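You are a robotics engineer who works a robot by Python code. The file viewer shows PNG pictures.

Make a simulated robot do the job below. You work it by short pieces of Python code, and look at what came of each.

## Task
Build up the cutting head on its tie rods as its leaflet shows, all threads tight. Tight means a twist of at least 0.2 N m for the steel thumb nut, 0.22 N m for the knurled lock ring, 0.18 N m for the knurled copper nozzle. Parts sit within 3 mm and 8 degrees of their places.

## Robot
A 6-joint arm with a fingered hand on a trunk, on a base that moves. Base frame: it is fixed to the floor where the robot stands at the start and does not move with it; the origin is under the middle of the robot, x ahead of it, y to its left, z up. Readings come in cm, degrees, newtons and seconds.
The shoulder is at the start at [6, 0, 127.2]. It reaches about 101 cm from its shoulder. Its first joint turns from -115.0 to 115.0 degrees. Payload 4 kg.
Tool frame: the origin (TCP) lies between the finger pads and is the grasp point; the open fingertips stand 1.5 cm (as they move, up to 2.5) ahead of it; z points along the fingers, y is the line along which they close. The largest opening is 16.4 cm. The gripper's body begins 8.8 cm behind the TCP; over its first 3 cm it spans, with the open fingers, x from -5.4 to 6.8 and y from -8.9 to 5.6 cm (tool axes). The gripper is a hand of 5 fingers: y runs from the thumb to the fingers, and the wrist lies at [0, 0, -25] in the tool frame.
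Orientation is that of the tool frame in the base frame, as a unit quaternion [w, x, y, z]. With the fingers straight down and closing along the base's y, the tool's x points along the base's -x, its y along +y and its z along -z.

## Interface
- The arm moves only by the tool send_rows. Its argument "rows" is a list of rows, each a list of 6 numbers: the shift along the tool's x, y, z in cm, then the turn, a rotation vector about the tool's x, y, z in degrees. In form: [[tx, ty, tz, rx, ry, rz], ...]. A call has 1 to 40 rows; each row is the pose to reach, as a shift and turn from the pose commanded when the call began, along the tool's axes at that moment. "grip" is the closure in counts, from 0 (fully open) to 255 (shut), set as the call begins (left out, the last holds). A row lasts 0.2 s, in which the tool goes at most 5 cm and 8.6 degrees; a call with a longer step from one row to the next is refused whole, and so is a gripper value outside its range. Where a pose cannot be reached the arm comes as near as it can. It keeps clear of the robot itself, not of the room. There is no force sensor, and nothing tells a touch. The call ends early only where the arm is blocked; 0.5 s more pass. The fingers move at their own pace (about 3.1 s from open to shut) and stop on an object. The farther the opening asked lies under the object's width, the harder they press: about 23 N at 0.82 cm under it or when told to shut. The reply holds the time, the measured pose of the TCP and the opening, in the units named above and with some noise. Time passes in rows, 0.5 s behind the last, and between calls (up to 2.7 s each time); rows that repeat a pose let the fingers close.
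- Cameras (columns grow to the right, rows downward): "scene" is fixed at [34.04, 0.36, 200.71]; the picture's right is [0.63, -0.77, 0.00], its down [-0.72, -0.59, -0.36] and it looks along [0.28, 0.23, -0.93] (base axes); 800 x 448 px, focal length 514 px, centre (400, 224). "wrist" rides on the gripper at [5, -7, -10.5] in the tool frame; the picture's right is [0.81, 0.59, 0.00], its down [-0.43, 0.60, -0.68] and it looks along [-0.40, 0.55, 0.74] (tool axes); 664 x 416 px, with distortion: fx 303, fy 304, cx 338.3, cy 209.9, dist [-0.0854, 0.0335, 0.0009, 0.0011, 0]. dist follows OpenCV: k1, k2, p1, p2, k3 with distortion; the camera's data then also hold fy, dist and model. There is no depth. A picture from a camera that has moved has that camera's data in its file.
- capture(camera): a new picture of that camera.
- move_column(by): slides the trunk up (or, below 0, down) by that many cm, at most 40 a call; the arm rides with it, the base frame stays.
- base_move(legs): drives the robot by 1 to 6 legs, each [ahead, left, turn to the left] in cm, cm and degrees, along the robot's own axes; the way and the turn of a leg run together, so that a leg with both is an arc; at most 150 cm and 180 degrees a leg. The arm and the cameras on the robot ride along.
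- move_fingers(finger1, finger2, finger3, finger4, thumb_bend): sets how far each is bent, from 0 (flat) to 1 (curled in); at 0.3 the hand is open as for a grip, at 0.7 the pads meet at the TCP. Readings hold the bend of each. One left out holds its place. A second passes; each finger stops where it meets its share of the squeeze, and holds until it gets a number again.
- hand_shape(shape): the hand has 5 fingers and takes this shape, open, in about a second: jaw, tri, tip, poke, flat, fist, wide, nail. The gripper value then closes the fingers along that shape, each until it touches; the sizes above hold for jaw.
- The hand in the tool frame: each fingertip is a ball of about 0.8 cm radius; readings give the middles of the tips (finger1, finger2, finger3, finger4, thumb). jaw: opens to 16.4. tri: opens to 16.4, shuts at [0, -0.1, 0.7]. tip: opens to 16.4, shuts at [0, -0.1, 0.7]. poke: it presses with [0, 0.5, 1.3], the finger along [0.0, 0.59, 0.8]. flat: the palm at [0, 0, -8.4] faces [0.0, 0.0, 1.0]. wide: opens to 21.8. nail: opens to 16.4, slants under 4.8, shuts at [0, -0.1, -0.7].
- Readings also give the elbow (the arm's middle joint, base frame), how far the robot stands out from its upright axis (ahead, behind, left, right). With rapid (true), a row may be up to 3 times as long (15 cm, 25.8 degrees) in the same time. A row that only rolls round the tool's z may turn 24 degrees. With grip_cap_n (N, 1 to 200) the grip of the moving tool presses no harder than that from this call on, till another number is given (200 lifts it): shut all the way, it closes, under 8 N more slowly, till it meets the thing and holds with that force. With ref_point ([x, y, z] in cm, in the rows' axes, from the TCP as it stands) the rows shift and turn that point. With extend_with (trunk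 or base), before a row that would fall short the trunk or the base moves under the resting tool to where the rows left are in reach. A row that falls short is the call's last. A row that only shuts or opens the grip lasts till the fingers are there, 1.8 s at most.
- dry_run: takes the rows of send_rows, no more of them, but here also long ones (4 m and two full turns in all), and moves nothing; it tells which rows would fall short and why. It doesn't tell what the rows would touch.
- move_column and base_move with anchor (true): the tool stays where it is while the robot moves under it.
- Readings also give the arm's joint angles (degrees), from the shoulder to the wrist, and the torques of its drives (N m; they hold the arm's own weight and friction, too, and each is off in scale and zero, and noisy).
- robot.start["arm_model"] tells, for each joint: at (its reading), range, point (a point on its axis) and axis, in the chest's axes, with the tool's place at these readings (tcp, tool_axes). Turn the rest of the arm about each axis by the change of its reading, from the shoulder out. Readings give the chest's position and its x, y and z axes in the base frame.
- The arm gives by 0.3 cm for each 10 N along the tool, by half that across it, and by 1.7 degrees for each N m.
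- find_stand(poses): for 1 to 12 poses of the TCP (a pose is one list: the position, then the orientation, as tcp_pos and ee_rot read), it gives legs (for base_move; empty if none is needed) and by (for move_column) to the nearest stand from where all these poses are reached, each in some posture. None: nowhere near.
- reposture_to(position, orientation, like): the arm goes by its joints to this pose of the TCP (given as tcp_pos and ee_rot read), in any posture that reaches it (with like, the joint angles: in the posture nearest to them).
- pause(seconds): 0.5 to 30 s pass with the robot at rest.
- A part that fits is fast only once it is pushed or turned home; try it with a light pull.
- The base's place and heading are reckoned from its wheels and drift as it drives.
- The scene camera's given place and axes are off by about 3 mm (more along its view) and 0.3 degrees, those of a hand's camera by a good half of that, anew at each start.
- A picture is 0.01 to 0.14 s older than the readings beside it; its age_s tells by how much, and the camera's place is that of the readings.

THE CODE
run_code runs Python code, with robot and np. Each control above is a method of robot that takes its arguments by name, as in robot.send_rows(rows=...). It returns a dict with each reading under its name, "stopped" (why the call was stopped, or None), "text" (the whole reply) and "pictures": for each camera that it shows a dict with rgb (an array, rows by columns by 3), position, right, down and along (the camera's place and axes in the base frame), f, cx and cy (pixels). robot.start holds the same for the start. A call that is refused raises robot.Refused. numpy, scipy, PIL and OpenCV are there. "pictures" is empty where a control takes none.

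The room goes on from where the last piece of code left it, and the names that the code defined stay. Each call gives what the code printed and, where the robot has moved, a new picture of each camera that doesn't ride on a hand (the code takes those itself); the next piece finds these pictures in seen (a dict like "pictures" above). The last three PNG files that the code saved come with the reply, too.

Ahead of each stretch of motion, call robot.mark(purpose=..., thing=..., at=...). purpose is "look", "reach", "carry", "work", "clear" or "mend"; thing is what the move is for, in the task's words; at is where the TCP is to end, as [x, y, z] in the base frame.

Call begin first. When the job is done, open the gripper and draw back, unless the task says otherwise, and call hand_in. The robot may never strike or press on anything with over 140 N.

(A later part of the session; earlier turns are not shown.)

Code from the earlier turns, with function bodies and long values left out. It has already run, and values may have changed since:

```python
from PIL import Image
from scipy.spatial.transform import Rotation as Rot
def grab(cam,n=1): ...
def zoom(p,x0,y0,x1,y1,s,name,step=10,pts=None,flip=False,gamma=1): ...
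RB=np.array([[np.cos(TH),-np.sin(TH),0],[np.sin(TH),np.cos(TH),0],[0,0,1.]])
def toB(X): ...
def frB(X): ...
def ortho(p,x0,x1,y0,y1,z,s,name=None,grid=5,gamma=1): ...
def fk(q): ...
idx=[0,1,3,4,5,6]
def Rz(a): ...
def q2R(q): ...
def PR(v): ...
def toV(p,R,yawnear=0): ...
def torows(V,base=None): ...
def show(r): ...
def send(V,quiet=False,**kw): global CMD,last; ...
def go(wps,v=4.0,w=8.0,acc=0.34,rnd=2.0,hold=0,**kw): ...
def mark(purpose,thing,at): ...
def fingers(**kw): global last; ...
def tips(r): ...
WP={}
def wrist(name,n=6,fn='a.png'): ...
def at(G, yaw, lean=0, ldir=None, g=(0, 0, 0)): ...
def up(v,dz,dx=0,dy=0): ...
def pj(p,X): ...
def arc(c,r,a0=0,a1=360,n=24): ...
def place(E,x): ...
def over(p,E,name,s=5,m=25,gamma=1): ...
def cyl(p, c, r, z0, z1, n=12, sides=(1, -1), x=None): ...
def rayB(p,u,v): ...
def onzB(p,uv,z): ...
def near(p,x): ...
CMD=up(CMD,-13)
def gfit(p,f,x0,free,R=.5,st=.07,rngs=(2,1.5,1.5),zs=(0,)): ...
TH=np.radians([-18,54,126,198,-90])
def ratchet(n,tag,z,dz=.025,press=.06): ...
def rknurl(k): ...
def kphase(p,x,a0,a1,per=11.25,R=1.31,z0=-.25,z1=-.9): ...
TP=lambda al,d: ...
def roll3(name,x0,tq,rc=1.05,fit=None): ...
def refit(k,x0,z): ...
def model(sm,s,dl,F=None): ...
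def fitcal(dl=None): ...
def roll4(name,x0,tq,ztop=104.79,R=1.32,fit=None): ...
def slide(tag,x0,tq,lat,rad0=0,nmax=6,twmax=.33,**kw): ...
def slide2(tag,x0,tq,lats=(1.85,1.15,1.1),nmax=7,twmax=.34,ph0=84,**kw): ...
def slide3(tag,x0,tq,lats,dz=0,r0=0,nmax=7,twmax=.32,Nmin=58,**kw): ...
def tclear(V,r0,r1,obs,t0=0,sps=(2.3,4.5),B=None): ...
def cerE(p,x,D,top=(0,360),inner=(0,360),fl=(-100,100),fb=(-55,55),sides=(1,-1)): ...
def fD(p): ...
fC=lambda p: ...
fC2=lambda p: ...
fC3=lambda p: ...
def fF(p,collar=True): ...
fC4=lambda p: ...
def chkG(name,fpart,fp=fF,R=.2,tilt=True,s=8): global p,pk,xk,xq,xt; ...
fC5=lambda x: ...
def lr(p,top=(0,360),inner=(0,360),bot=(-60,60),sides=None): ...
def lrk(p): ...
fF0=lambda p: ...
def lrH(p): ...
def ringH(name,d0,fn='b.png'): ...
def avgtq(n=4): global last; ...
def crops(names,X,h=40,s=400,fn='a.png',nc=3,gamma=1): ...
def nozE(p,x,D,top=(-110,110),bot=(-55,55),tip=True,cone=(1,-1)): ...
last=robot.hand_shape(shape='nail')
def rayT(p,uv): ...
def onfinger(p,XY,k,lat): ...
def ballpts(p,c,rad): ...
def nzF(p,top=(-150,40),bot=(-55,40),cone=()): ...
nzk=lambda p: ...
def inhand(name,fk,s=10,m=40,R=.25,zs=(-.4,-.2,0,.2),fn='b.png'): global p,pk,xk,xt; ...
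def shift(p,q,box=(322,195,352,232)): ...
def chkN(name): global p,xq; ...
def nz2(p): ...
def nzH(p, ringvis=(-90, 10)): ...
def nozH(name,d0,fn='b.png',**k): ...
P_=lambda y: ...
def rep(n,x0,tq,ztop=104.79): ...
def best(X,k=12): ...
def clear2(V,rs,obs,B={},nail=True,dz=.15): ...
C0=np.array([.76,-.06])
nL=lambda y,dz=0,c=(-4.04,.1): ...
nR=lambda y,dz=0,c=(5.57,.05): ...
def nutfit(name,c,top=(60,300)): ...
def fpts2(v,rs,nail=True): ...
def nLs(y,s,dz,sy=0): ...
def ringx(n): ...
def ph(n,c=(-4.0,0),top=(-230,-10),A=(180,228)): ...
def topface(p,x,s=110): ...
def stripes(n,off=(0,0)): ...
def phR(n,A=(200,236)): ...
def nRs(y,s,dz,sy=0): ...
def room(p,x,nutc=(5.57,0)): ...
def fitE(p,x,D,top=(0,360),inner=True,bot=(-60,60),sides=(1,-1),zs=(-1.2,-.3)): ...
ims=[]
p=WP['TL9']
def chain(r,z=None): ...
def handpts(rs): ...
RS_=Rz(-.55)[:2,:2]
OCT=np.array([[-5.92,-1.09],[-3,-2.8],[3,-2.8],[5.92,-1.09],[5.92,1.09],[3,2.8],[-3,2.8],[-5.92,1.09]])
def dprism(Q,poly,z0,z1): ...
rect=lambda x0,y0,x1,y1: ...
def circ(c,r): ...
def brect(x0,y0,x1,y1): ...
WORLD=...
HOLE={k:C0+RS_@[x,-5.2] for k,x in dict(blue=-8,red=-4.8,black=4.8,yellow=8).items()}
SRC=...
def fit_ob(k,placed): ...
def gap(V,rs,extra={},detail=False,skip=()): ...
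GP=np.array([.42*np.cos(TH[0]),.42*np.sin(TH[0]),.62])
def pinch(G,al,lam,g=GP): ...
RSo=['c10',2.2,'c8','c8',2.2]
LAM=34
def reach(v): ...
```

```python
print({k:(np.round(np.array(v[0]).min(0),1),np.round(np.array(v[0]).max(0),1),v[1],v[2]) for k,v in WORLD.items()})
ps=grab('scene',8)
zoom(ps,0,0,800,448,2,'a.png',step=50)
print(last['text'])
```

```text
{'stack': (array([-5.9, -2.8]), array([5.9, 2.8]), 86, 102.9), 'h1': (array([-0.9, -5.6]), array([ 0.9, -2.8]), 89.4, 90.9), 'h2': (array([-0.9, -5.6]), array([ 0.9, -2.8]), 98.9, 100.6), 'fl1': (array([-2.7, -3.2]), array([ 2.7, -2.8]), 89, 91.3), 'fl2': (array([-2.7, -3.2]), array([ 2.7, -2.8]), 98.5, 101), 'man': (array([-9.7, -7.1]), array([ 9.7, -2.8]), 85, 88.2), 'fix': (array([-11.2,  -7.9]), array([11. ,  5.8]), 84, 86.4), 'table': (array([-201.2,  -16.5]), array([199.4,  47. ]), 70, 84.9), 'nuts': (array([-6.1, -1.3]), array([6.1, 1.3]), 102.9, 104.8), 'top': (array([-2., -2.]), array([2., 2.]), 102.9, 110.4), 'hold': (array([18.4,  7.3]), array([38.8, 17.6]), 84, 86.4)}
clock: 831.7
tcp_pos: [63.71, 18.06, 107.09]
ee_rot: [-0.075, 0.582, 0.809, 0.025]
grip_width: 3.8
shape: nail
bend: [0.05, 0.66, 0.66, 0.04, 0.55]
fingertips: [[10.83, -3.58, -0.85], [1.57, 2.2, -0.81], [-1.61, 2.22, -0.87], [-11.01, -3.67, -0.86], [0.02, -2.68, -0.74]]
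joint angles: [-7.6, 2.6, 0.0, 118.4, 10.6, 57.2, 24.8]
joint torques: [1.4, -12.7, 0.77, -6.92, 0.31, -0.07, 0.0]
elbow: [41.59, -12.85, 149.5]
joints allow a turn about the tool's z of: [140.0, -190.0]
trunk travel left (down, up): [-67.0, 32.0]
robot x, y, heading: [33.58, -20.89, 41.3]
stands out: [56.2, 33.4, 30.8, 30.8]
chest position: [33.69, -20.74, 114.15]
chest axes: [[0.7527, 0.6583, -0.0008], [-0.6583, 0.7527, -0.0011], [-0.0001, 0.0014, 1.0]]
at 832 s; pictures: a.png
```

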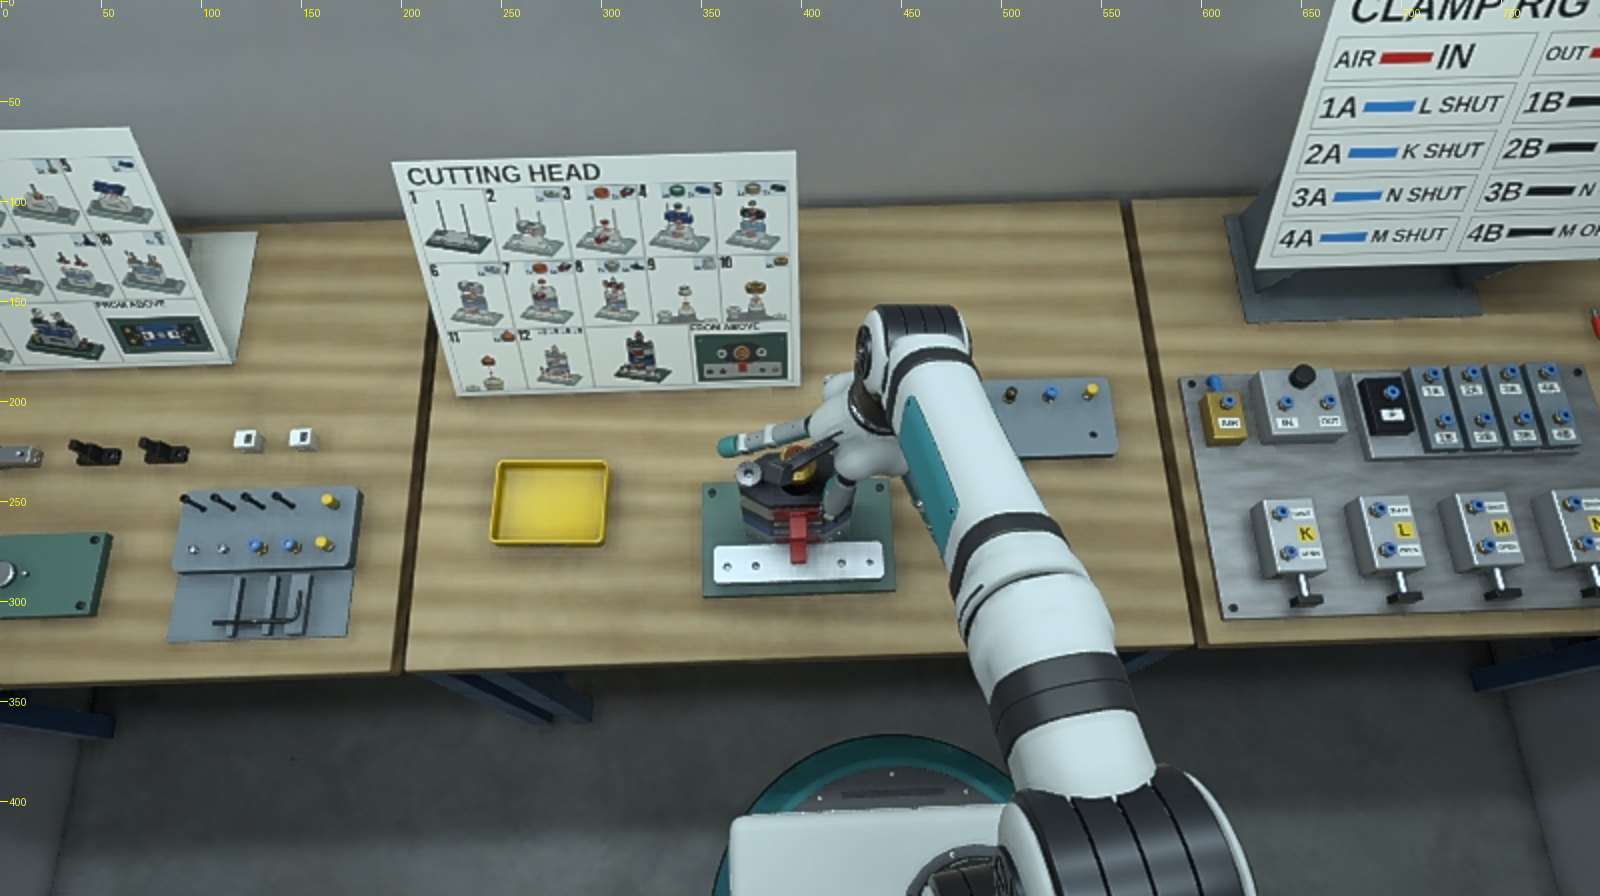

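```python
p0_,R0_,o_=fk(np.array(last['joint angles'],float));print(p0_,R0_.round(2),o_)
print(last['tcp_pos'],q2R(last['ee_rot']).round(2),idx)
print(robot.start['arm_model'])
```

```text
[48.16252981  9.50532434 -7.03423381] [[ 0.39  0.92  0.02]
 [ 0.91 -0.38  0.16]
 [ 0.15 -0.04 -0.99]] [array([ 5.93, -0.03, -9.96]), array([ 5.9270018 , -0.02643321,  0.03999891]), array([ 6.38992873,  0.03586274, 10.61023628]), array([11.35214636,  0.6903606 , 35.10440556]), array([24.33396293,  2.42602287, 31.78423764]), array([47.69940868,  5.54618516, 17.64593745]), array([47.82701722,  6.65483291, 10.73546596])]
[63.71, 18.06, 107.09] [[-0.31  0.95 -0.09]
 [ 0.94  0.32  0.13]
 [ 0.15 -0.05 -0.99]] [0, 1, 3, 4, 5, 6]
{'at': [35.63, -0.53, 0.0, 121.69, -0.02, 58.84, -125.6], 'range': [[-112.0, 112.0], [-18.0, 155.0], [0.0, 0.0], [2.0, 147.0], [-164.0, 164.0], [-81.0, 81.0], [-172.0, 172.0]], 'point': [[5.93, -0.03, -9.96], [5.93, -0.03, 0.04], [5.84, 0.03, 10.62], [8.81, -2.12, 35.35], [19.45, -9.74, 31.99], [38.58, -23.44, 17.78], [38.58, -23.44, 10.78]], 'axis': [[0.0006, 0.0002, -1.0], [0.5825, 0.8128, 0.0005], [0.0, 0.0, 0.0], [0.5825, 0.8128, 0.0005], [0.6959, -0.4984, -0.5171], [0.5823, 0.813, 0.0002], [0.0004, -0.0001, -1.0]], 'slides': [False, False, False, False, False, False, False], 'tcp': [38.59, -23.44, -7.22], 'tool_axes': [[-1.0, 0.0003, -0.0004], [0.0003, 1.0, -0.0001], [0.0004, -0.0001, -1.0]]}
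at 832 s; pictures: none, as the robot has not moved
```

```python
from scipy.optimize import least_squares
LIM=np.array([[-112,112],[-18,155],[0,0],[2,147],[-164,164],[-81,81],[-172,172]],float)
def ik(v,dz=0,db=(0,0),qs=None):
    cp=np.array(last['chest position'])+RB@np.r_[db[0],db[1],dz];CA=np.array(last['chest axes']).T
    p_,R_=PR(v);pt=CA.T@(frB(p_)-cp);Rt=CA.T@RB@R_
    q=np.array(last['joint angles'] if qs is None else qs,float)
    def f(x):
        qq=q.copy();qq[idx]=x;a,R,_=fk(qq);return np.r_[a-pt,20*Rot.from_matrix(R@Rt.T).as_rotvec()]
    s=least_squares(f,q[idx]);q[idx]=s.x;return q,np.abs(s.fun).max()
def ikpath(V,dz=0,db=(0,0),qs=None):
    Q=[]
    for v in V:
        qs,e=ik(v,dz,db,qs);Q.append(qs.copy())
        if e>.05: print('ik err',e)
    return np.array(Q)
def marg(q): return np.minimum(q-LIM[:,0],LIM[:,1]-q)[idx]
AL={'black':(270,310),'red':(255,230),'yellow':(290,325),'blue':(270,215)}
for dz in (0,10,15,20,28):
    print('dz',dz)
    for k,(a0,a1) in AL.items():
        vs=pinch([*SRC[k],87.95],a0,LAM);vh=pinch([*HOLE[k],89.75],a1,LAM)
        o=[]
        for v in (vs,vh):
            q=ikpath([CMD+(v-CMD)*s for s in np.linspace(.1,1,10)],dz)[-1];o.append(str(q[idx].round(0))+' m%.0f'%marg(q).min())
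        print('  ',k,*o)
```

```text
dz 0
   black [  15.   30.  120.  110.    9. -196.] m-24 [  -1.   10.  152.  113.   23. -220.] m-48
   red [   5.   29.  122. -130.    7.   67.] m25 [-47.  22. 131. -58.  41.  64.] m16
   yellow [  31.   37.  107.   65.   29. -180.] m-8 [  10.   13.  147.   82.   31. -214.] m-42
   blue [  21.   32.  117.   95.   12. -185.] m-13 [-49.  28. 120. -44.  51.  67.] m27
dz 10
   black [  15.   45.  116.  147.   16. -233.] m-61 [  -1.   33.  147.  141.   34. -252.] m-80
   red [   5.   44.  118. -160.   17.   97.] m4 [-47.  38. 128. -73.  36.  83.] m19
   yellow [  31.   50.  103.   82.   26. -199.] m-27 [  10.   34.  142.  109.   33. -245.] m-73
   blue [  21.   46.  113.  133.   16. -224.] m-52 [-49.  42. 117. -52.  43.  78.] m30
dz 15
   black [  15.   53.  112.  153.   20. -240.] m-68 [  -1.   44.  143.  146.   40. -259.] m-87
   red [   5.   52.  114. -164.   21.  101.] m0 [-47.  47. 124. -80.  34.  92.] m23
   yellow [  31.   57.  100.   90.   26. -207.] m-35 [  10.   44.  138.  118.   35. -256.] m-84
   blue [  21.   54.  109.  141.   19. -233.] m-61 [-49.  50. 114. -56.  41.  83.] m33
dz 20
   black [  15.   60.  108.  157.   23. -244.] m-72 [  -1.   54.  138.  149.   44. -263.] m-91
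   red [  5.  60. 110.  14. -24. -76.] m37 [-47.  55. 120. -86.  34.  99.] m27
   yellow [  31.   64.   95.   95.   26. -214.] m-42 [  10.   54.  133.  124.   38. -263.] m-91
   blue [  21.   61.  105.  146.   22. -238.] m-66 [-49.  58. 110. -60.  39.  88.] m37
dz 28
   black [  15.   73.   99.  160.   26. -247.] m-75 [  -1.   69.  128.  152.   48. -266.] m-94
   red [   5.   73.  100.  192.   27. -255.] m-83 [-47.  68. 111. -93.  34. 107.] m36
   yellow [  31.   76.   86.  101.   26. -220.] m-48 [  10.   68.  124.  128.   41. -269.] m-97
   blue [  21.   74.   96.  150.   24. -242.] m-70 [-49.  70. 101. -64.  37.  94.] m44
at 832 s; pictures: none, as the robot has not moved
```

```python
def obs(onh,placed): return {**{k:fit_ob(k,False) for k in onh},**{k+'P':fit_ob(k,True) for k in placed}}
for k,others in [('red',['black','blue','yellow']),('black',['blue','yellow']),('yellow',['blue']),('blue',['yellow'])]:
    print(k,[(a,gap(pinch([*SRC[k],87.95],a,LAM),RSo,obs(others,[]),skip=('hold',))[0]) for a in range(220,340,10)],gap(pinch([*SRC[k],87.95],270,LAM),RSo,{},detail=2))
qf=np.array([0,60,0,110,0,-25,-75.])
for dz in (18,22,26):
    print('dz',dz)
    for k,(a0,a1) in {'red':(250,230),'black':(300,310),'yellow':(300,325),'blue':(250,215)}.items():
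        o=[]
        for v in (pinch([*SRC[k],87.95],a0,LAM),pinch([*SRC[k],93],a0,LAM),pinch([*HOLE[k],89.75],a1,LAM),pinch([HOLE[k][0],-10,94],a1,LAM)):
            q,e=ik(v,dz,qs=qf);o.append(str(q[idx].round(0).astype(int))+' m%.0f'%marg(q).min())
        print('  ',k,*o)
```

```text
red [(220, 1.9), (230, 1.85), (240, 1.53), (250, 1.19), (260, 0.74), (270, 0.21), (280, -0.33), (290, -0.58), (300, -0.47), (310, -0.08), (320, 0.44), (330, 1.1)] {'table': (1.9, 1), 'hold': (0.4, 1)}
black [(220, 1.9), (230, 1.9), (240, 1.59), (250, 1.25), (260, 0.81), (270, 0.28), (280, -0.27), (290, -0.53), (300, -0.44), (310, -0.08), (320, 0.42), (330, 1.08)] {'table': (1.9, 1), 'hold': (0.4, 1)}
yellow [(220, 0.37), (230, -0.12), (240, -0.49), (250, -0.56), (260, -0.27), (270, 0.28), (280, 0.8), (290, 1.23), (300, 1.57), (310, 1.89), (320, 1.9), (330, 1.9)] {'table': (1.9, 1), 'hold': (0.4, 1)}
blue [(220, 1.9), (230, 1.85), (240, 1.53), (250, 1.19), (260, 0.74), (270, 0.18), (280, -0.39), (290, -0.68), (300, -0.62), (310, -0.38), (320, 0.28), (330, 0.93)] {'table': (1.9, 1), 'hold': (0.4, 1)}
dz 18
   red [  3  57 111  25 -23 -81] m36 [  3  49 115  29 -19 -86] m32 [-47  52 122  96 -34 -83] m25 [-52  43 130 102 -35 -83] m17
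   black [ 23  60 102 -82 -27 -38] m45 [ 23  52 106 -89 -27 -31] m41 [ -1  50 140 -32 -42 -81] m7 [ -1  42 150 -30 -44 -83] m-3
   yellow [  32   63   93 -102  -31  -26] m50 [  32   56   97 -107  -31  -21] m50 [ 10  50 136 -58 -37 -80] m11 [ 12  41 146 -58 -37 -83] m1
   blue [ 15  58 108   7 -20 -75] m39 [ 15  50 112   9 -17 -77] m35 [-49  54 112 122 -39 -94] m35 [-54  46 120 125 -40 -92] m27
dz 22
   red [  3  63 107  23 -25 -79] m40 [  3  55 112  25 -22 -82] m35 [-47  58 118  92 -34 -78] m29 [-52  50 127  96 -34 -77] m20
   black [ 23  66  98 -78 -27 -43] m49 [ 23  58 103 -84 -27 -37] m44 [ -1  58 135 -30 -45 -84] m12 [ -1  51 146 -28 -49 -86] m1
   yellow [ 32  69  89 -99 -30 -30] m51 [  32   61   94 -103  -31  -25] m50 [ 10  58 131 -55 -39 -85] m16 [ 12  50 142 -53 -40 -89] m5
   blue [ 15  64 104   7 -22 -74] m43 [ 15  56 109   7 -19 -75] m38 [-49  61 108 119 -38 -90] m39 [-54  53 117 122 -39 -88] m30
dz 26
   red [  3  69 102  21 -26 -77] m45 [  3  62 108  23 -24 -79] m39 [-47  65 114  89 -34 -74] m33 [-52  57 123  92 -34 -71] m24
   black [ 23  72  94 -76 -28 -46] m53 [ 23  64  99 -79 -27 -42] m48 [ -1  66 130 -29 -47 -86] m17 [ -1  60 141 -27 -52 -89] m6
   yellow [ 32  75  84 -97 -30 -32] m51 [ 32  67  90 -99 -30 -29] m51 [ 10  65 126 -52 -40 -88] m21 [ 12  58 137 -50 -42 -94] m10
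   blue [ 15  70 100   6 -24 -74] m47 [ 15  62 105   7 -22 -74] m42 [-49  67 104 117 -37 -87] m43 [-54  59 113 119 -37 -84] m34
at 832 s; pictures: none, as the robot has not moved
```

```python
mark('clear','steel thumb nut',up(CMD,10))
r=robot.move_column(by=10);last=r;CMD=up(CMD,10);show(r)
mark('reach','red fitting',pinch([*SRC['red'],87.95],230,LAM))
r=robot.move_column(by=16,anchor=True);last=r;show(r)
print(r['text'])
```

```text
t 833.5 meas [  5.38  -0.21 116.98 -22.86   0.88   9.03] d [-0.14 -0.16  0.1   0.14  0.1   0.06] w 3.8 q [-7.7, 2.6, 0.0, 118.5, 10.5, 57.1, 24.9] tq [1.36, -13.49, 0.71, -6.9, 0.25, -0.02, 0.03] chest z 124.12 
t 836.3 meas [  5.4   -0.24 116.96 -22.86   0.88   9.03] d [-0.13 -0.19  0.08  0.14  0.1   0.06] w 3.8 q [-7.7, 18.8, 0.0, 125.0, 15.5, 35.0, 17.7] tq [1.31, -16.72, 0.89, -4.99, 0.13, 0.02, 0.03] chest z 139.94 
clock: 836.3
tcp_pos: [63.49, 18.12, 116.96]
ee_rot: [-0.075, 0.582, 0.809, 0.025]
grip_width: 3.8
shape: nail
bend: [0.0, 0.66, 0.66, 0.0, 0.55]
fingertips: [[11.29, -3.72, -1.09], [1.57, 2.2, -0.81], [-1.61, 2.22, -0.87], [-11.31, -3.68, -1.13], [0.02, -2.68, -0.74]]
joint angles: [-7.7, 18.8, 0.0, 125.0, 15.5, 35.0, 17.7]
joint torques: [1.31, -16.72, 0.89, -4.99, 0.13, 0.02, 0.03]
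elbow: [48.01, -5.78, 172.33]
trunk travel left (down, up): [-93.0, 6.0]
robot x, y, heading: [33.58, -20.89, 41.3]
stands out: [56.2, 33.4, 30.8, 30.8]
chest position: [33.68, -20.66, 139.94]
chest axes: [[0.7527, 0.6583, -0.0012], [-0.6583, 0.7527, -0.0011], [0.0002, 0.0016, 1.0]]
at 836 s; pictures: scene
```

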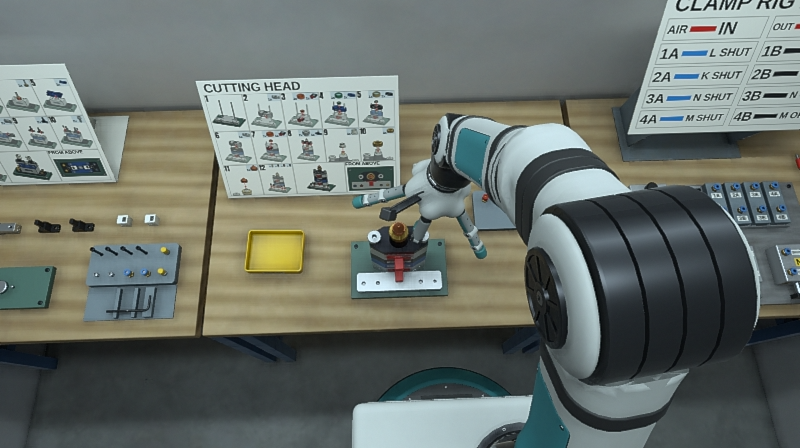

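```python
r=fingers(finger1=1.0,finger2=0.5,finger3=0.42,finger4=0.42,thumb_bend=0.5)
r=fingers(finger2=0.6,finger3=0.8,finger4=0.8,thumb_bend=0.6)
print(r['text'])
p=wrist('F0')
```

```text
bend [0.32, 0.53, 0.48, 0.27, 0.5] r [8.39 4.39 5.41 9.4  4.38] z [0.84 0.36 0.35 0.47 0.45] lat [-0.01  0.1  -0.1   0.02  0.  ] w 6.77
bend [0.59, 0.6, 0.58, 0.49, 0.6] r [2.73 3.01 3.26 4.71 2.93] z [0.99 0.73 0.72 1.28 0.64] lat [ 0.04  0.03 -0.01 -0.08 -0.04] w 1.84
clock: 838.9
tcp_pos: [63.51, 18.14, 117.01]
ee_rot: [-0.075, 0.582, 0.809, 0.025]
grip_width: 1.84
shape: fingers
bend: [0.59, 0.6, 0.58, 0.49, 0.6]
fingertips: [[2.58, -0.88, 0.99], [1.79, 2.42, 0.73], [-1.92, 2.63, 0.72], [-4.46, -1.53, 1.28], [0.04, -2.93, 0.64]]
joint angles: [-7.7, 18.8, 0.0, 125.0, 15.5, 35.1, 17.8]
joint torques: [1.31, -16.4, 0.81, -5.13, 0.23, -0.09, -0.01]
elbow: [48.01, -5.78, 172.33]
trunk travel left (down, up): [-93.0, 6.0]
robot x, y, heading: [33.58, -20.89, 41.3]
stands out: [55.3, 33.4, 30.8, 30.8]
chest position: [33.68, -20.66, 139.94]
chest axes: [[0.7527, 0.6583, -0.0012], [-0.6583, 0.7527, -0.0011], [0.0002, 0.0016, 1.0]]
at 839 s; pictures: scene, a.png
```

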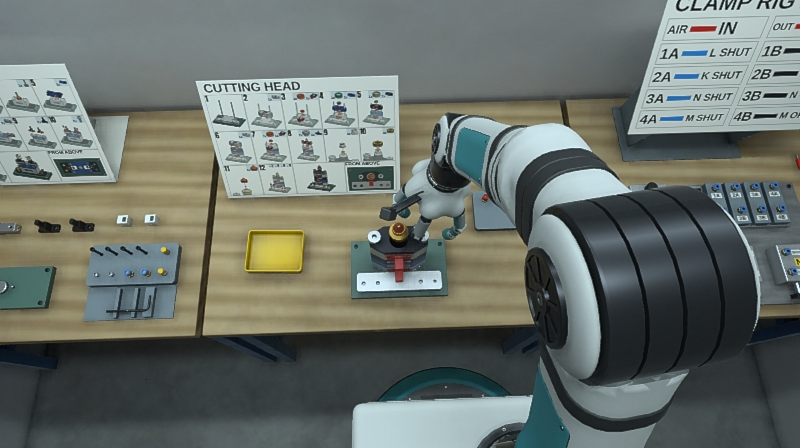

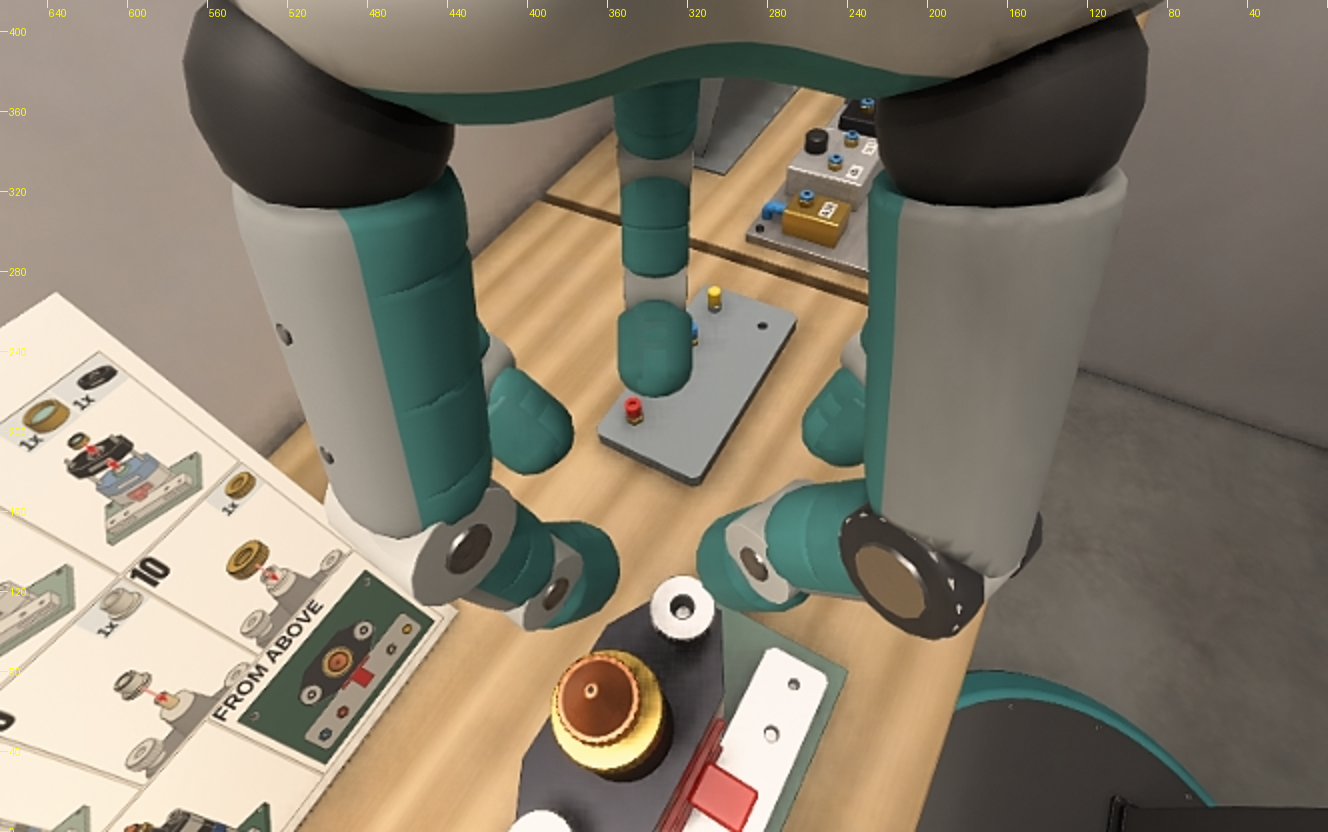

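```python
r=robot.capture(camera='wrist');print(r['text']);p=wrist('F0')
```

```text
taken
at 839 s; pictures: a.png
```

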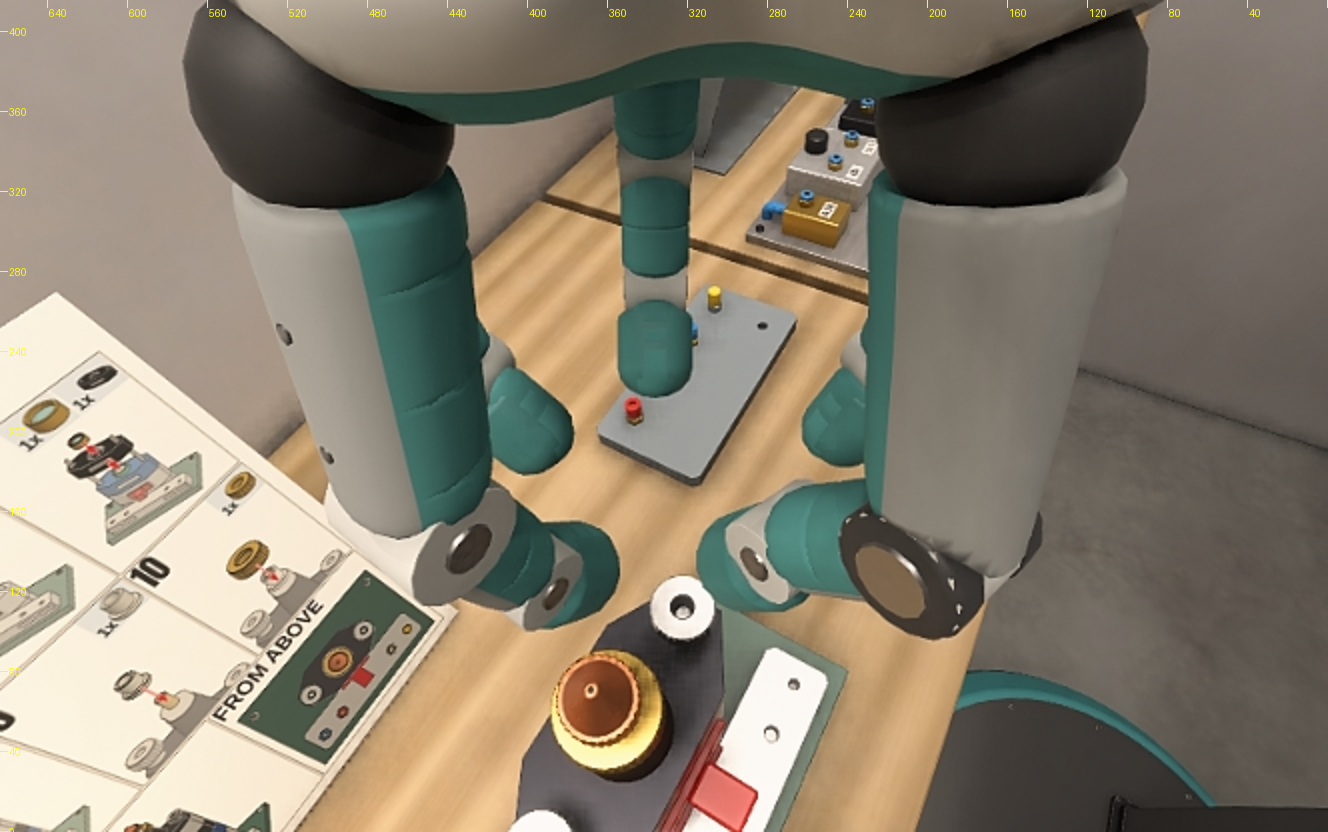

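```python
r=fingers(finger3=0.58,finger4=0.58)
vR=pinch([*SRC['red'],87.95],230,LAM);vRh=up(vR,4)
qa=np.array(last['joint angles'],float);qb,e=ik(vRh,qs=qf);print(qa,qb.round(0),e)
def jV(q,yn):
    cp=np.array(last['chest position']);CA=np.array(last['chest axes']).T;a,R,_=fk(q);return toV(toB(cp+CA@a),RB.T@CA@R,yn)
ss=np.linspace(0,1,13);VJ=np.array([jV(qa+(qb-qa)*s,0) for s in ss]);print(VJ.round(1));print(CMD.round(1),vRh.round(1))
print([gap(v,RSo,obs(SRC,[])) for v in VJ])
```

```text
bend [0.86, 0.6, 0.57, 0.57, 0.6] r [-1.72  3.01  3.47  3.47  2.93] z [-1.95  0.73  0.75  0.64  0.64] lat [-0.03  0.03  0.1  -0.08 -0.04] w 3.03
[ -7.7  18.8   0.  125.   15.5  35.1  17.8] [ -2.  64.   0. 103.  60. -26. -92.] 2.812285515574331e-09
[[  5.5  -0.2 117.1 -22.9   0.9   9. ]
 [  5.2   2.4 115.3 -17.9   4.3  10. ]
 [  5.3   4.8 113.4 -13.1   7.8  10.4]
 [  5.7   7.2 111.5  -8.4  11.3  10. ]
 [  6.5   9.3 109.5  -3.8  14.6   8.9]
 [  7.6  11.2 107.5   0.6  17.7   7.1]
 [  9.   12.9 105.4   5.   20.5   4.6]
 [ 10.7  14.2 103.2   9.4  22.8   1.4]
 [ 12.7  15.1 101.1  13.8  24.7  -2.3]
 [ 14.8  15.7  98.9  18.2  26.   -6.6]
 [ 17.2  15.8  96.8  22.7  26.7 -11.4]
 [ 19.7  15.4  94.7  27.3  26.7 -16.5]
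 [ 22.2  14.6  92.7  32.   26.  -21.9]]
[  5.5  -0.  116.9 -23.    0.8   9. ] [ 22.2  14.7  92.7  32.   26.  -21.9]
[(5.59, 'top', 4), (3.55, 'top', 4), (2.61, 'top', 4), (3.04, 'top', 4), (3.73, 'top', 4), (3.42, 'top', 6), (1.84, 'top', 6), (2.1, 'top', 6), (1.67, 'nuts', 6), (1.97, 'nuts', 6), (4.22, 'nuts', 6), (4.08, 'red', 4), (2.51, 'red', 1)]
at 840 s; pictures: scene
```

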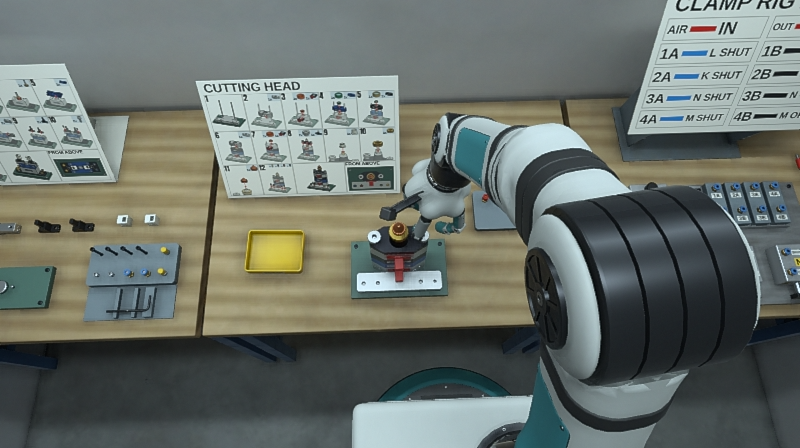

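```python
def mixpath(P,qa,qb,sw):
    out=[];Q=[];q=qa.copy();yn=CMD[3]
    for p_,s in zip(P,sw):
        q[4:]=qa[4:]+(qb[4:]-qa[4:])*s
        def f(x):
            qq=q.copy();qq[[0,1,3]]=x;return jV(qq,yn)[:3]-p_
        q[[0,1,3]]=least_squares(f,q[[0,1,3]]).x;v=jV(q,yn);yn=v[3];out.append(v);Q.append(q.copy())
    return np.array(out),np.array(Q)
N=16;t=np.linspace(0,1,N+1)[1:];s=t*t*(3-2*t)
P0=jV(qa,0)[:3];P1=np.array([17,4,117.]);P2=np.array([22.2,14.6,108.]);P3=vRh[:3]
P=((1-s)**3)[:,None]*P0+(3*s*(1-s)**2)[:,None]*P1+(3*s*s*(1-s))[:,None]*P2+(s**3)[:,None]*P3
VJ,QJ=mixpath(P,qa,qb,np.minimum(1,s*1.0));VJ[-1]=vRh
print(np.c_[VJ.round(1),QJ[:,idx].round(0)])
print([gap(v,RSo,obs(SRC,[])) for v in VJ])
print(robot.dry_run(rows=torows(VJ))['text'])
rw=np.array(torows(VJ));print(np.linalg.norm(np.diff(rw[:,:3],axis=0),axis=1).max(),np.linalg.norm(np.diff(rw[:,3:],axis=0),axis=1).max())
```

```text
[[  5.8  -0.1 117.1 -22.8   1.5   9.2  -7.   19.  125.   16.   34.   17. ]
 [  6.9   0.4 117.  -22.3   3.3   9.5  -5.   18.  126.   17.   32.   13. ]
 [  8.5   1.1 116.8 -21.3   6.1   9.8  -3.   18.  127.   20.   29.    8. ]
 [ 10.4   2.2 116.4 -19.8   9.5   9.5  -1.   18.  128.   22.   26.    1. ]
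 [ 12.5   3.5 115.6 -17.4  13.1   8.6   2.   20.  128.   26.   21.   -8. ]
 [ 14.5   5.2 114.4 -14.1  16.6   6.7   3.   22.  128.   29.   16.  -17. ]
 [ 16.5   7.  112.7  -9.9  19.5   4.2   5.   25.  127.   33.   10.  -27. ]
 [ 18.2   8.8 110.6  -4.8  21.9   1.    5.   30.  125.   38.    5.  -37. ]
 [ 19.5  10.5 108.1   0.9  23.7  -2.7   5.   35.  122.   42.   -1.  -47. ]
 [ 20.6  12.  105.2   6.9  24.8  -6.5   4.   41.  119.   46.   -6.  -57. ]
 [ 21.3  13.1 102.3  13.1  25.5 -10.4   3.   46.  115.   49.  -12.  -67. ]
 [ 21.8  13.9  99.4  18.9  25.9 -14.    1.   52.  112.   53.  -16.  -75. ]
 [ 22.1  14.4  96.8  24.1  26.  -17.1  -0.   57.  108.   56.  -20.  -82. ]
 [ 22.2  14.6  94.6  28.3  26.  -19.6  -1.   60.  106.   58.  -23.  -88. ]
 [ 22.2  14.6  93.2  31.   26.  -21.3  -2.   63.  104.   59.  -25.  -91. ]
 [ 22.2  14.7  92.7  32.   26.  -21.9  -2.   64.  103.   60.  -26.  -92. ]]
[(5.67, 'top', 4), (5.97, 'top', 4), (6.54, 'top', 4), (7.54, 'top', 4), (9.05, 'top', 4), (10.21, 'nuts', 4), (10.94, 'nuts', 4), (10.39, 'top', 6), (9.93, 'top', 6), (8.51, 'nuts', 6), (7.64, 'nuts', 6), (7.77, 'nuts', 6), (6.21, 'red', 4), (4.23, 'red', 4), (2.96, 'red', 4), (2.51, 'red', 1)]
every row is in reach
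fingertips at the last pose, as now bent (base frame): [[86.0, 15.4, 95.4], [85.4, 18.2, 91.8], [88.4, 17.5, 93.8], [88.5, 13.4, 93.8], [85.5, 12.6, 91.7]]
3.355605593629859 7.950822649260896
at 840 s; pictures: scene
```

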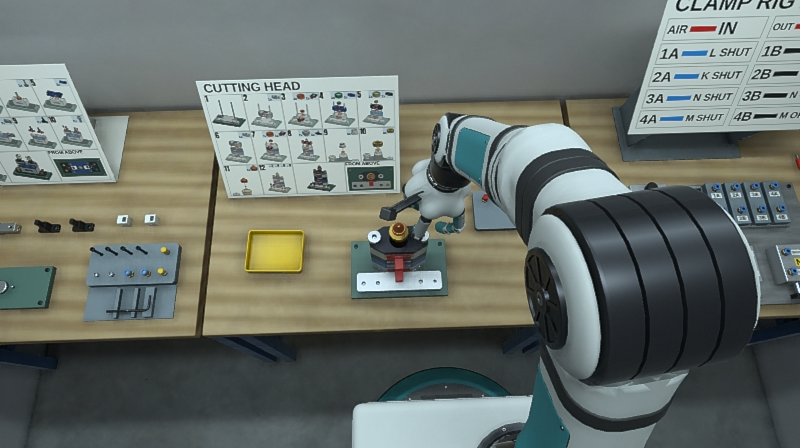

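```python
r=fingers(finger3=0.8,finger4=0.8)
N=20;t=np.linspace(0,1,N+1)[1:];s=t*t*(3-2*t)
P=((1-s)**3)[:,None]*P0+(3*s*(1-s)**2)[:,None]*P1+(3*s*s*(1-s))[:,None]*P2+(s**3)[:,None]*P3
VJ,QJ=mixpath(P,qa,qb,s);VJ[-1]=vRh
r=send(VJ);tips(r)
p=wrist('F1')
```

```text
bend [0.97, 0.6, 0.72, 0.73, 0.6] r [-2.16  3.01  0.63  0.74  2.93] z [-4.12  0.73  0.1  -0.03  0.64] lat [ 0.06  0.03  0.16 -0.39 -0.04] w 4.81
t 845.8 meas [ 22.04  14.63  92.85  32.    26.02 -21.86] d [-0.16 -0.02  0.15  0.   -0.03 -0.01] w 5.21 q [-2.5, 63.4, 0.0, 103.6, 59.8, -25.7, -92.0] tq [1.01, -23.97, 0.78, -2.56, 0.0, -0.83, -0.06] chest z 139.89 
bend [1.0, 0.6, 0.76, 0.76, 0.6] r [-2.1   3.01 -0.01 -0.16  2.93] z [-4.71  0.73 -0.32 -0.28  0.64] lat [-0.12  0.03  0.7  -0.75 -0.04] w 5.21
at 846 s; pictures: scene, a.png
```

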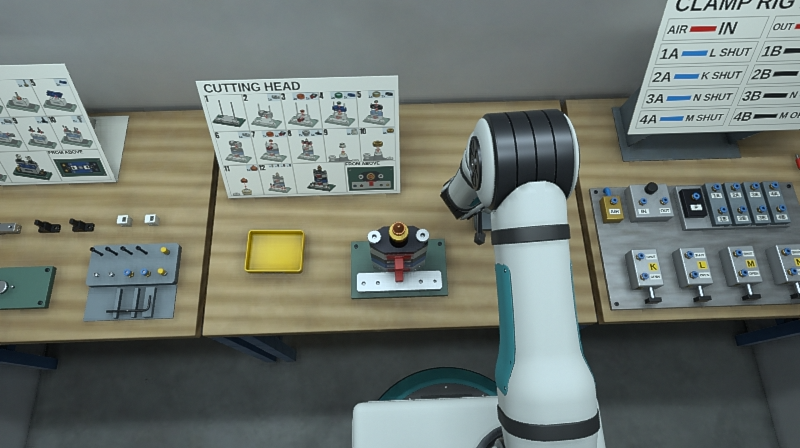

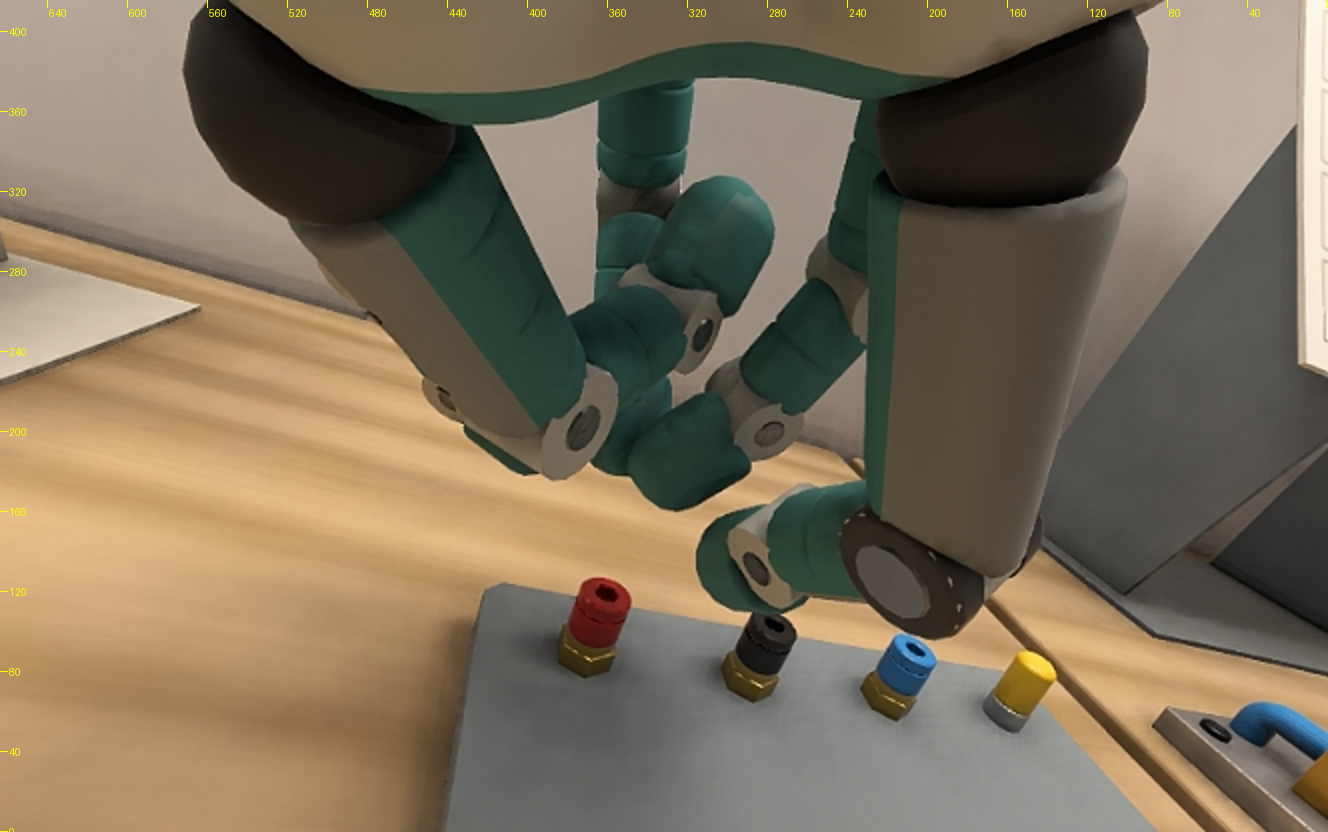

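```python
_chain=chain
def chain(r,z=None):
    if r=='c84': return [(-1.45,-1.55),(.95,-1.5),(3.9,-4.0)]
    return _chain(r,z)
for k,als in [('red',range(205,265,5)),('black',range(280,340,5))]:
    for nm,rs in [('1.5/1.5',['c10',1.36,1.5,1.5,1.36]),('1.8/1.8',['c10',1.36,1.8,1.8,1.36]),('c84/1.5',['c10',1.36,'c84',1.5,1.36]),('1.5/c84',['c10',1.36,1.5,'c84',1.36])]:
      for lam in (34,38):
        o=[(min(gap(pinch([*HOLE[k],z],a,lam),rs,skip=('man',)) for z in (89.75,91.5)),a) for a in als];print(k,nm,lam,max(o),gap(pinch([*HOLE[k],89.75],max(o)[1],lam),rs,detail=1.0))
p=WP['F1'];zoom(p,130,40,400,140,5,'a.png',step=20,flip=True,gamma=.75)
```

```text
red 1.5/1.5 34 ((0.16, 'stack', 2), 230) {'stack': (0.16, 2), 'fl1': (0.66, 3), 'man': (0.55, 1)}
red 1.5/1.5 38 ((0.48, 'stack', 2), 230) {'stack': (0.48, 2), 'fl1': (0.72, 3), 'man': (0.55, 1)}
red 1.8/1.8 34 ((0.04, 'stack', 2), 230) {'stack': (0.04, 2), 'h1': (0.94, 3), 'fl1': (0.55, 3), 'man': (0.55, 1)}
red 1.8/1.8 38 ((0.27, 'stack', 2), 230) {'stack': (0.27, 2), 'fl1': (0.62, 3), 'man': (0.55, 1)}
red c84/1.5 34 ((0.65, 'h2', 3), 220) {'stack': (0.67, 2), 'fl1': (0.91, 3), 'man': (0.55, 1)}
red c84/1.5 38 ((0.96, 'fl1', 3), 220) {'fl1': (0.96, 3), 'man': (0.55, 1)}
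red 1.5/c84 34 ((0.72, 'stack', 2), 245) {'stack': (0.72, 2), 'man': (0.55, 1)}
red 1.5/c84 38 ((0.88, 'stack', 2), 250) {'stack': (0.88, 2), 'man': (0.55, 1)}
black 1.5/1.5 34 ((0.18, 'h2', 2), 305) {'stack': (0.35, 3), 'fl1': (0.58, 2), 'man': (0.55, 1)}
black 1.5/1.5 38 ((0.45, 'stack', 3), 310) {'stack': (0.45, 3), 'fl1': (0.75, 2), 'man': (0.55, 1)}
black 1.8/1.8 34 ((0.01, 'h2', 2), 305) {'stack': (0.17, 3), 'h1': (0.97, 2), 'fl1': (0.44, 2), 'man': (0.55, 1)}
black 1.8/1.8 38 ((0.25, 'h2', 2), 305) {'stack': (0.38, 3), 'fl1': (0.51, 2), 'man': (0.55, 1)}
black c84/1.5 34 ((0.74, 'h2', 2), 290) {'stack': (0.8, 3), 'man': (0.55, 1)}
black c84/1.5 38 ((0.86, 'stack', 3), 290) {'stack': (0.86, 3), 'man': (0.55, 1)}
black 1.5/c84 34 ((0.63, 'stack', 3), 320) {'stack': (0.63, 3), 'fl1': (0.93, 2), 'man': (0.55, 1)}
black 1.5/c84 38 ((0.99, 'fl1', 2), 320) {'fl1': (0.99, 2), 'man': (0.55, 1)}
at 846 s; pictures: a.png
```

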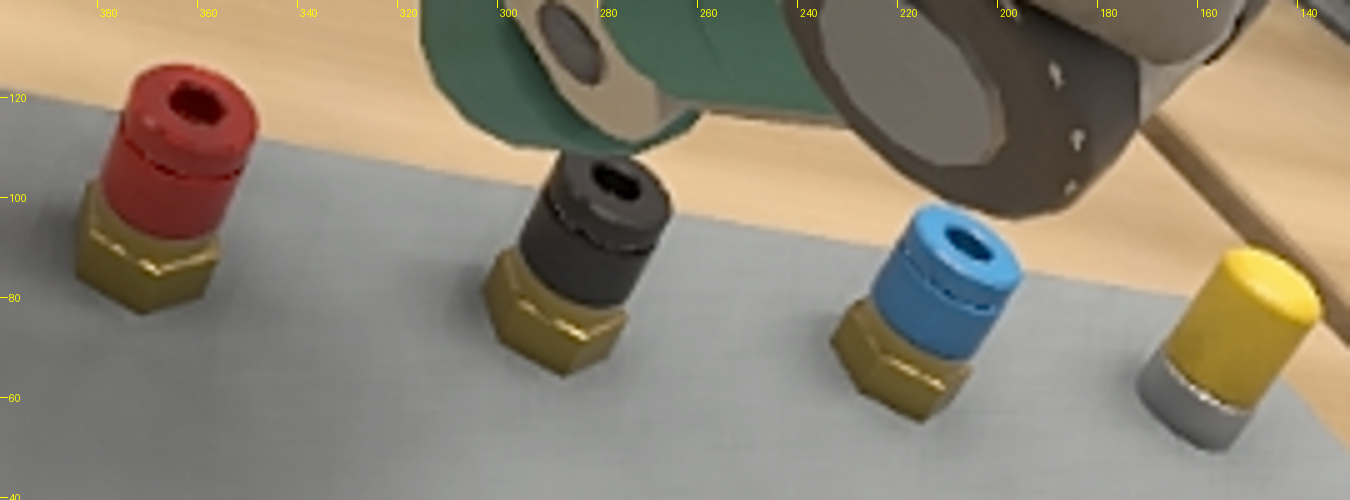

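```python
LAM=37
RSg=['c10',1.36,1.6,'c84',1.36];RSo=['c10',2.3,1.6,'c84',2.3]
vR=pinch([*SRC['red'],87.95],248,LAM)
print([gap(up(vR,z),RSo,obs(['black','blue','yellow'],[]),detail=1.3) for z in (0,1,2)],[gap(up(vR,z),RSo,obs(['red'],[]),detail=1.3) for z in (0,1,2)])
r=fingers(finger2=0.63,finger3=0.655,finger4=0.84,thumb_bend=0.63)
r=go([up(vR,2.2)],v=1.0,w=4);tips(r)
p=wrist('F2')
```

```text
[{'hold': (0.38, 1), 'black': (1.22, 4)}, {'black': (1.26, 4)}, {}] [{'hold': (0.38, 1), 'red': (-0.01, 2)}, {'red': (0.42, 4)}, {'red': (0.86, 4)}]
bend [1.0, 0.63, 0.65, 0.83, 0.63] r [-2.1   2.29  1.88 -1.22  2.34] z [-4.71  0.73  0.51 -1.47  0.7 ] lat [-0.12  0.05  0.04 -0.05 -0.07] w 4.9
t 848.6 meas [ 22.27  14.63  91.07  50.05  34.32 -13.36] d [0.08 0.01 0.17 0.05 0.01 0.5 ] w 4.9 q [2.2, 66.1, 0.0, 106.4, 23.0, -30.0, -76.2] tq [1.47, -24.05, 0.79, -2.24, -0.04, -1.01, -0.01] chest z 139.89 
bend [1.0, 0.63, 0.65, 0.84, 0.63] r [-2.1   2.29  1.86 -1.22  2.34] z [-4.71  0.73  0.74 -1.47  0.7 ] lat [-0.12  0.05 -0.04 -0.05 -0.07] w 4.9
at 849 s; pictures: scene, a.png
```

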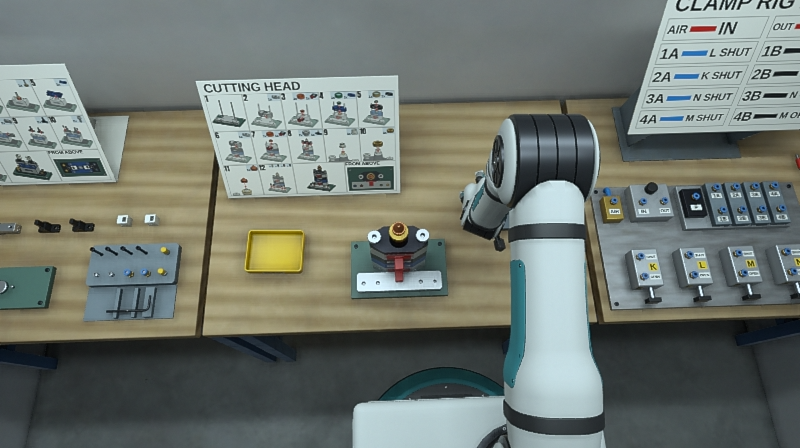

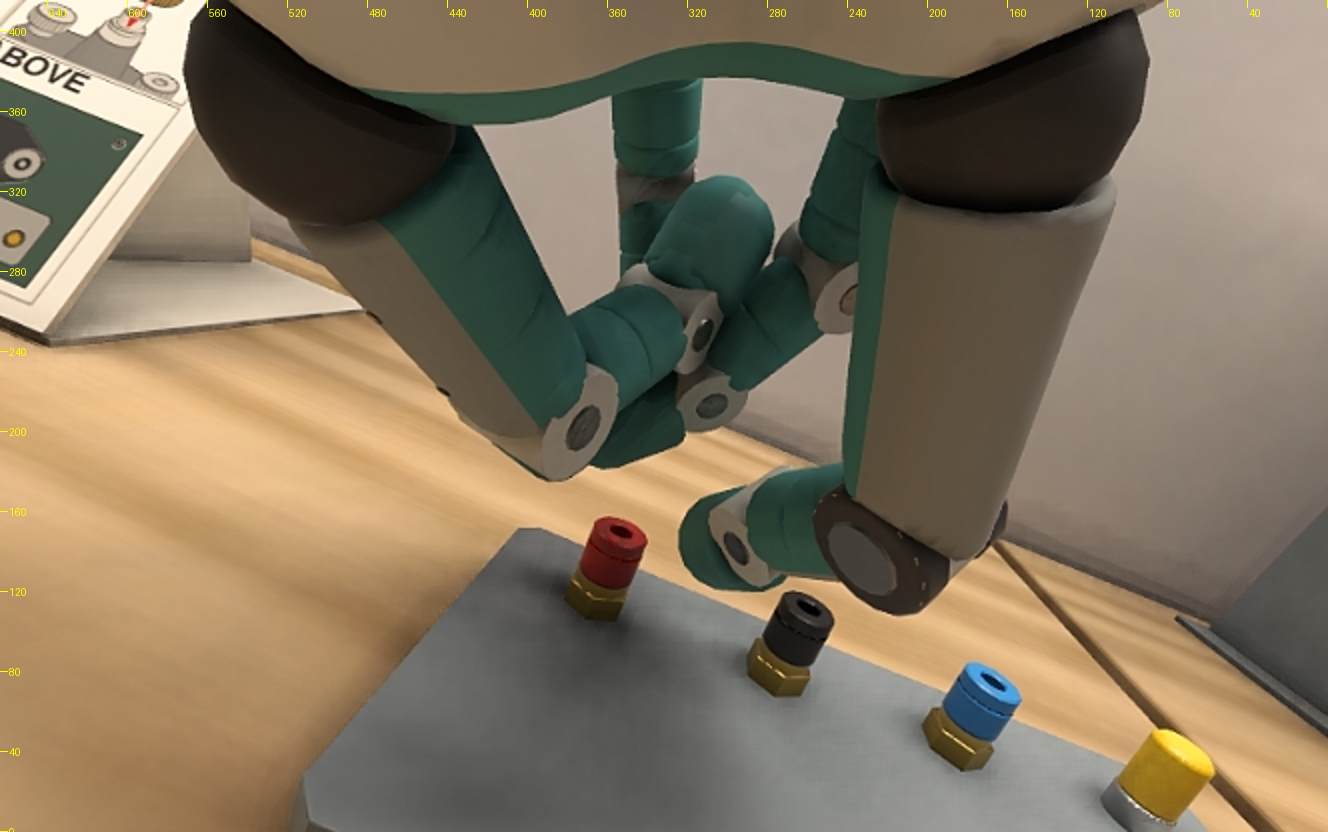

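```python
def tri2(obsv):
    A=np.zeros((3,3));bb=np.zeros(3)
    for p,uv in obsv:
        o,d=rayB(p,*uv);M=np.eye(3)-np.outer(d,d);A+=M;bb+=M@o
    X=np.linalg.solve(A,bb);return X,[(pj(p,X)[0]-uv).round(1) for p,uv in obsv]
fl=lambda x,y:(664-x/2-.5,416-y/2-.5)
for k,(a,c) in {'red':((605,594),(620,532)),'black':((774,627),(806,607)),'blue':((913,649),(993,681))}.items():
    print(k,*tri2([(WP['F1'],fl(*a)),(WP['F2'],fl(*c))]),onzB(WP['F1'],fl(*a),88.5),onzB(WP['F2'],fl(*c),88.5))
p=WP['F2'];zoom(p,50,0,400,170,4,'a.png',step=20,flip=True,gamma=.75)
```

```text
red [22.20985874 14.76728013 88.59091207] [array([ 0.2, -0.2]), array([-0.2,  0.2])] [22.2610548  14.91133546 88.5       ] [22.19971727 14.92386195 88.5       ]
black [26.86816811 14.4378068  88.76372994] [array([ 0.3, -0.3]), array([-0.4,  0.3])] [27.14913076 14.8228226  88.5       ] [27.02936499 14.93151301 88.5       ]
blue [31.8959836  14.80640422 88.56372254] [array([ 0.1, -0.1]), array([-0.2,  0.1])] [32.0072771  14.90435731 88.5       ] [31.97216182 14.91890202 88.5       ]
at 849 s; pictures: a.png
```

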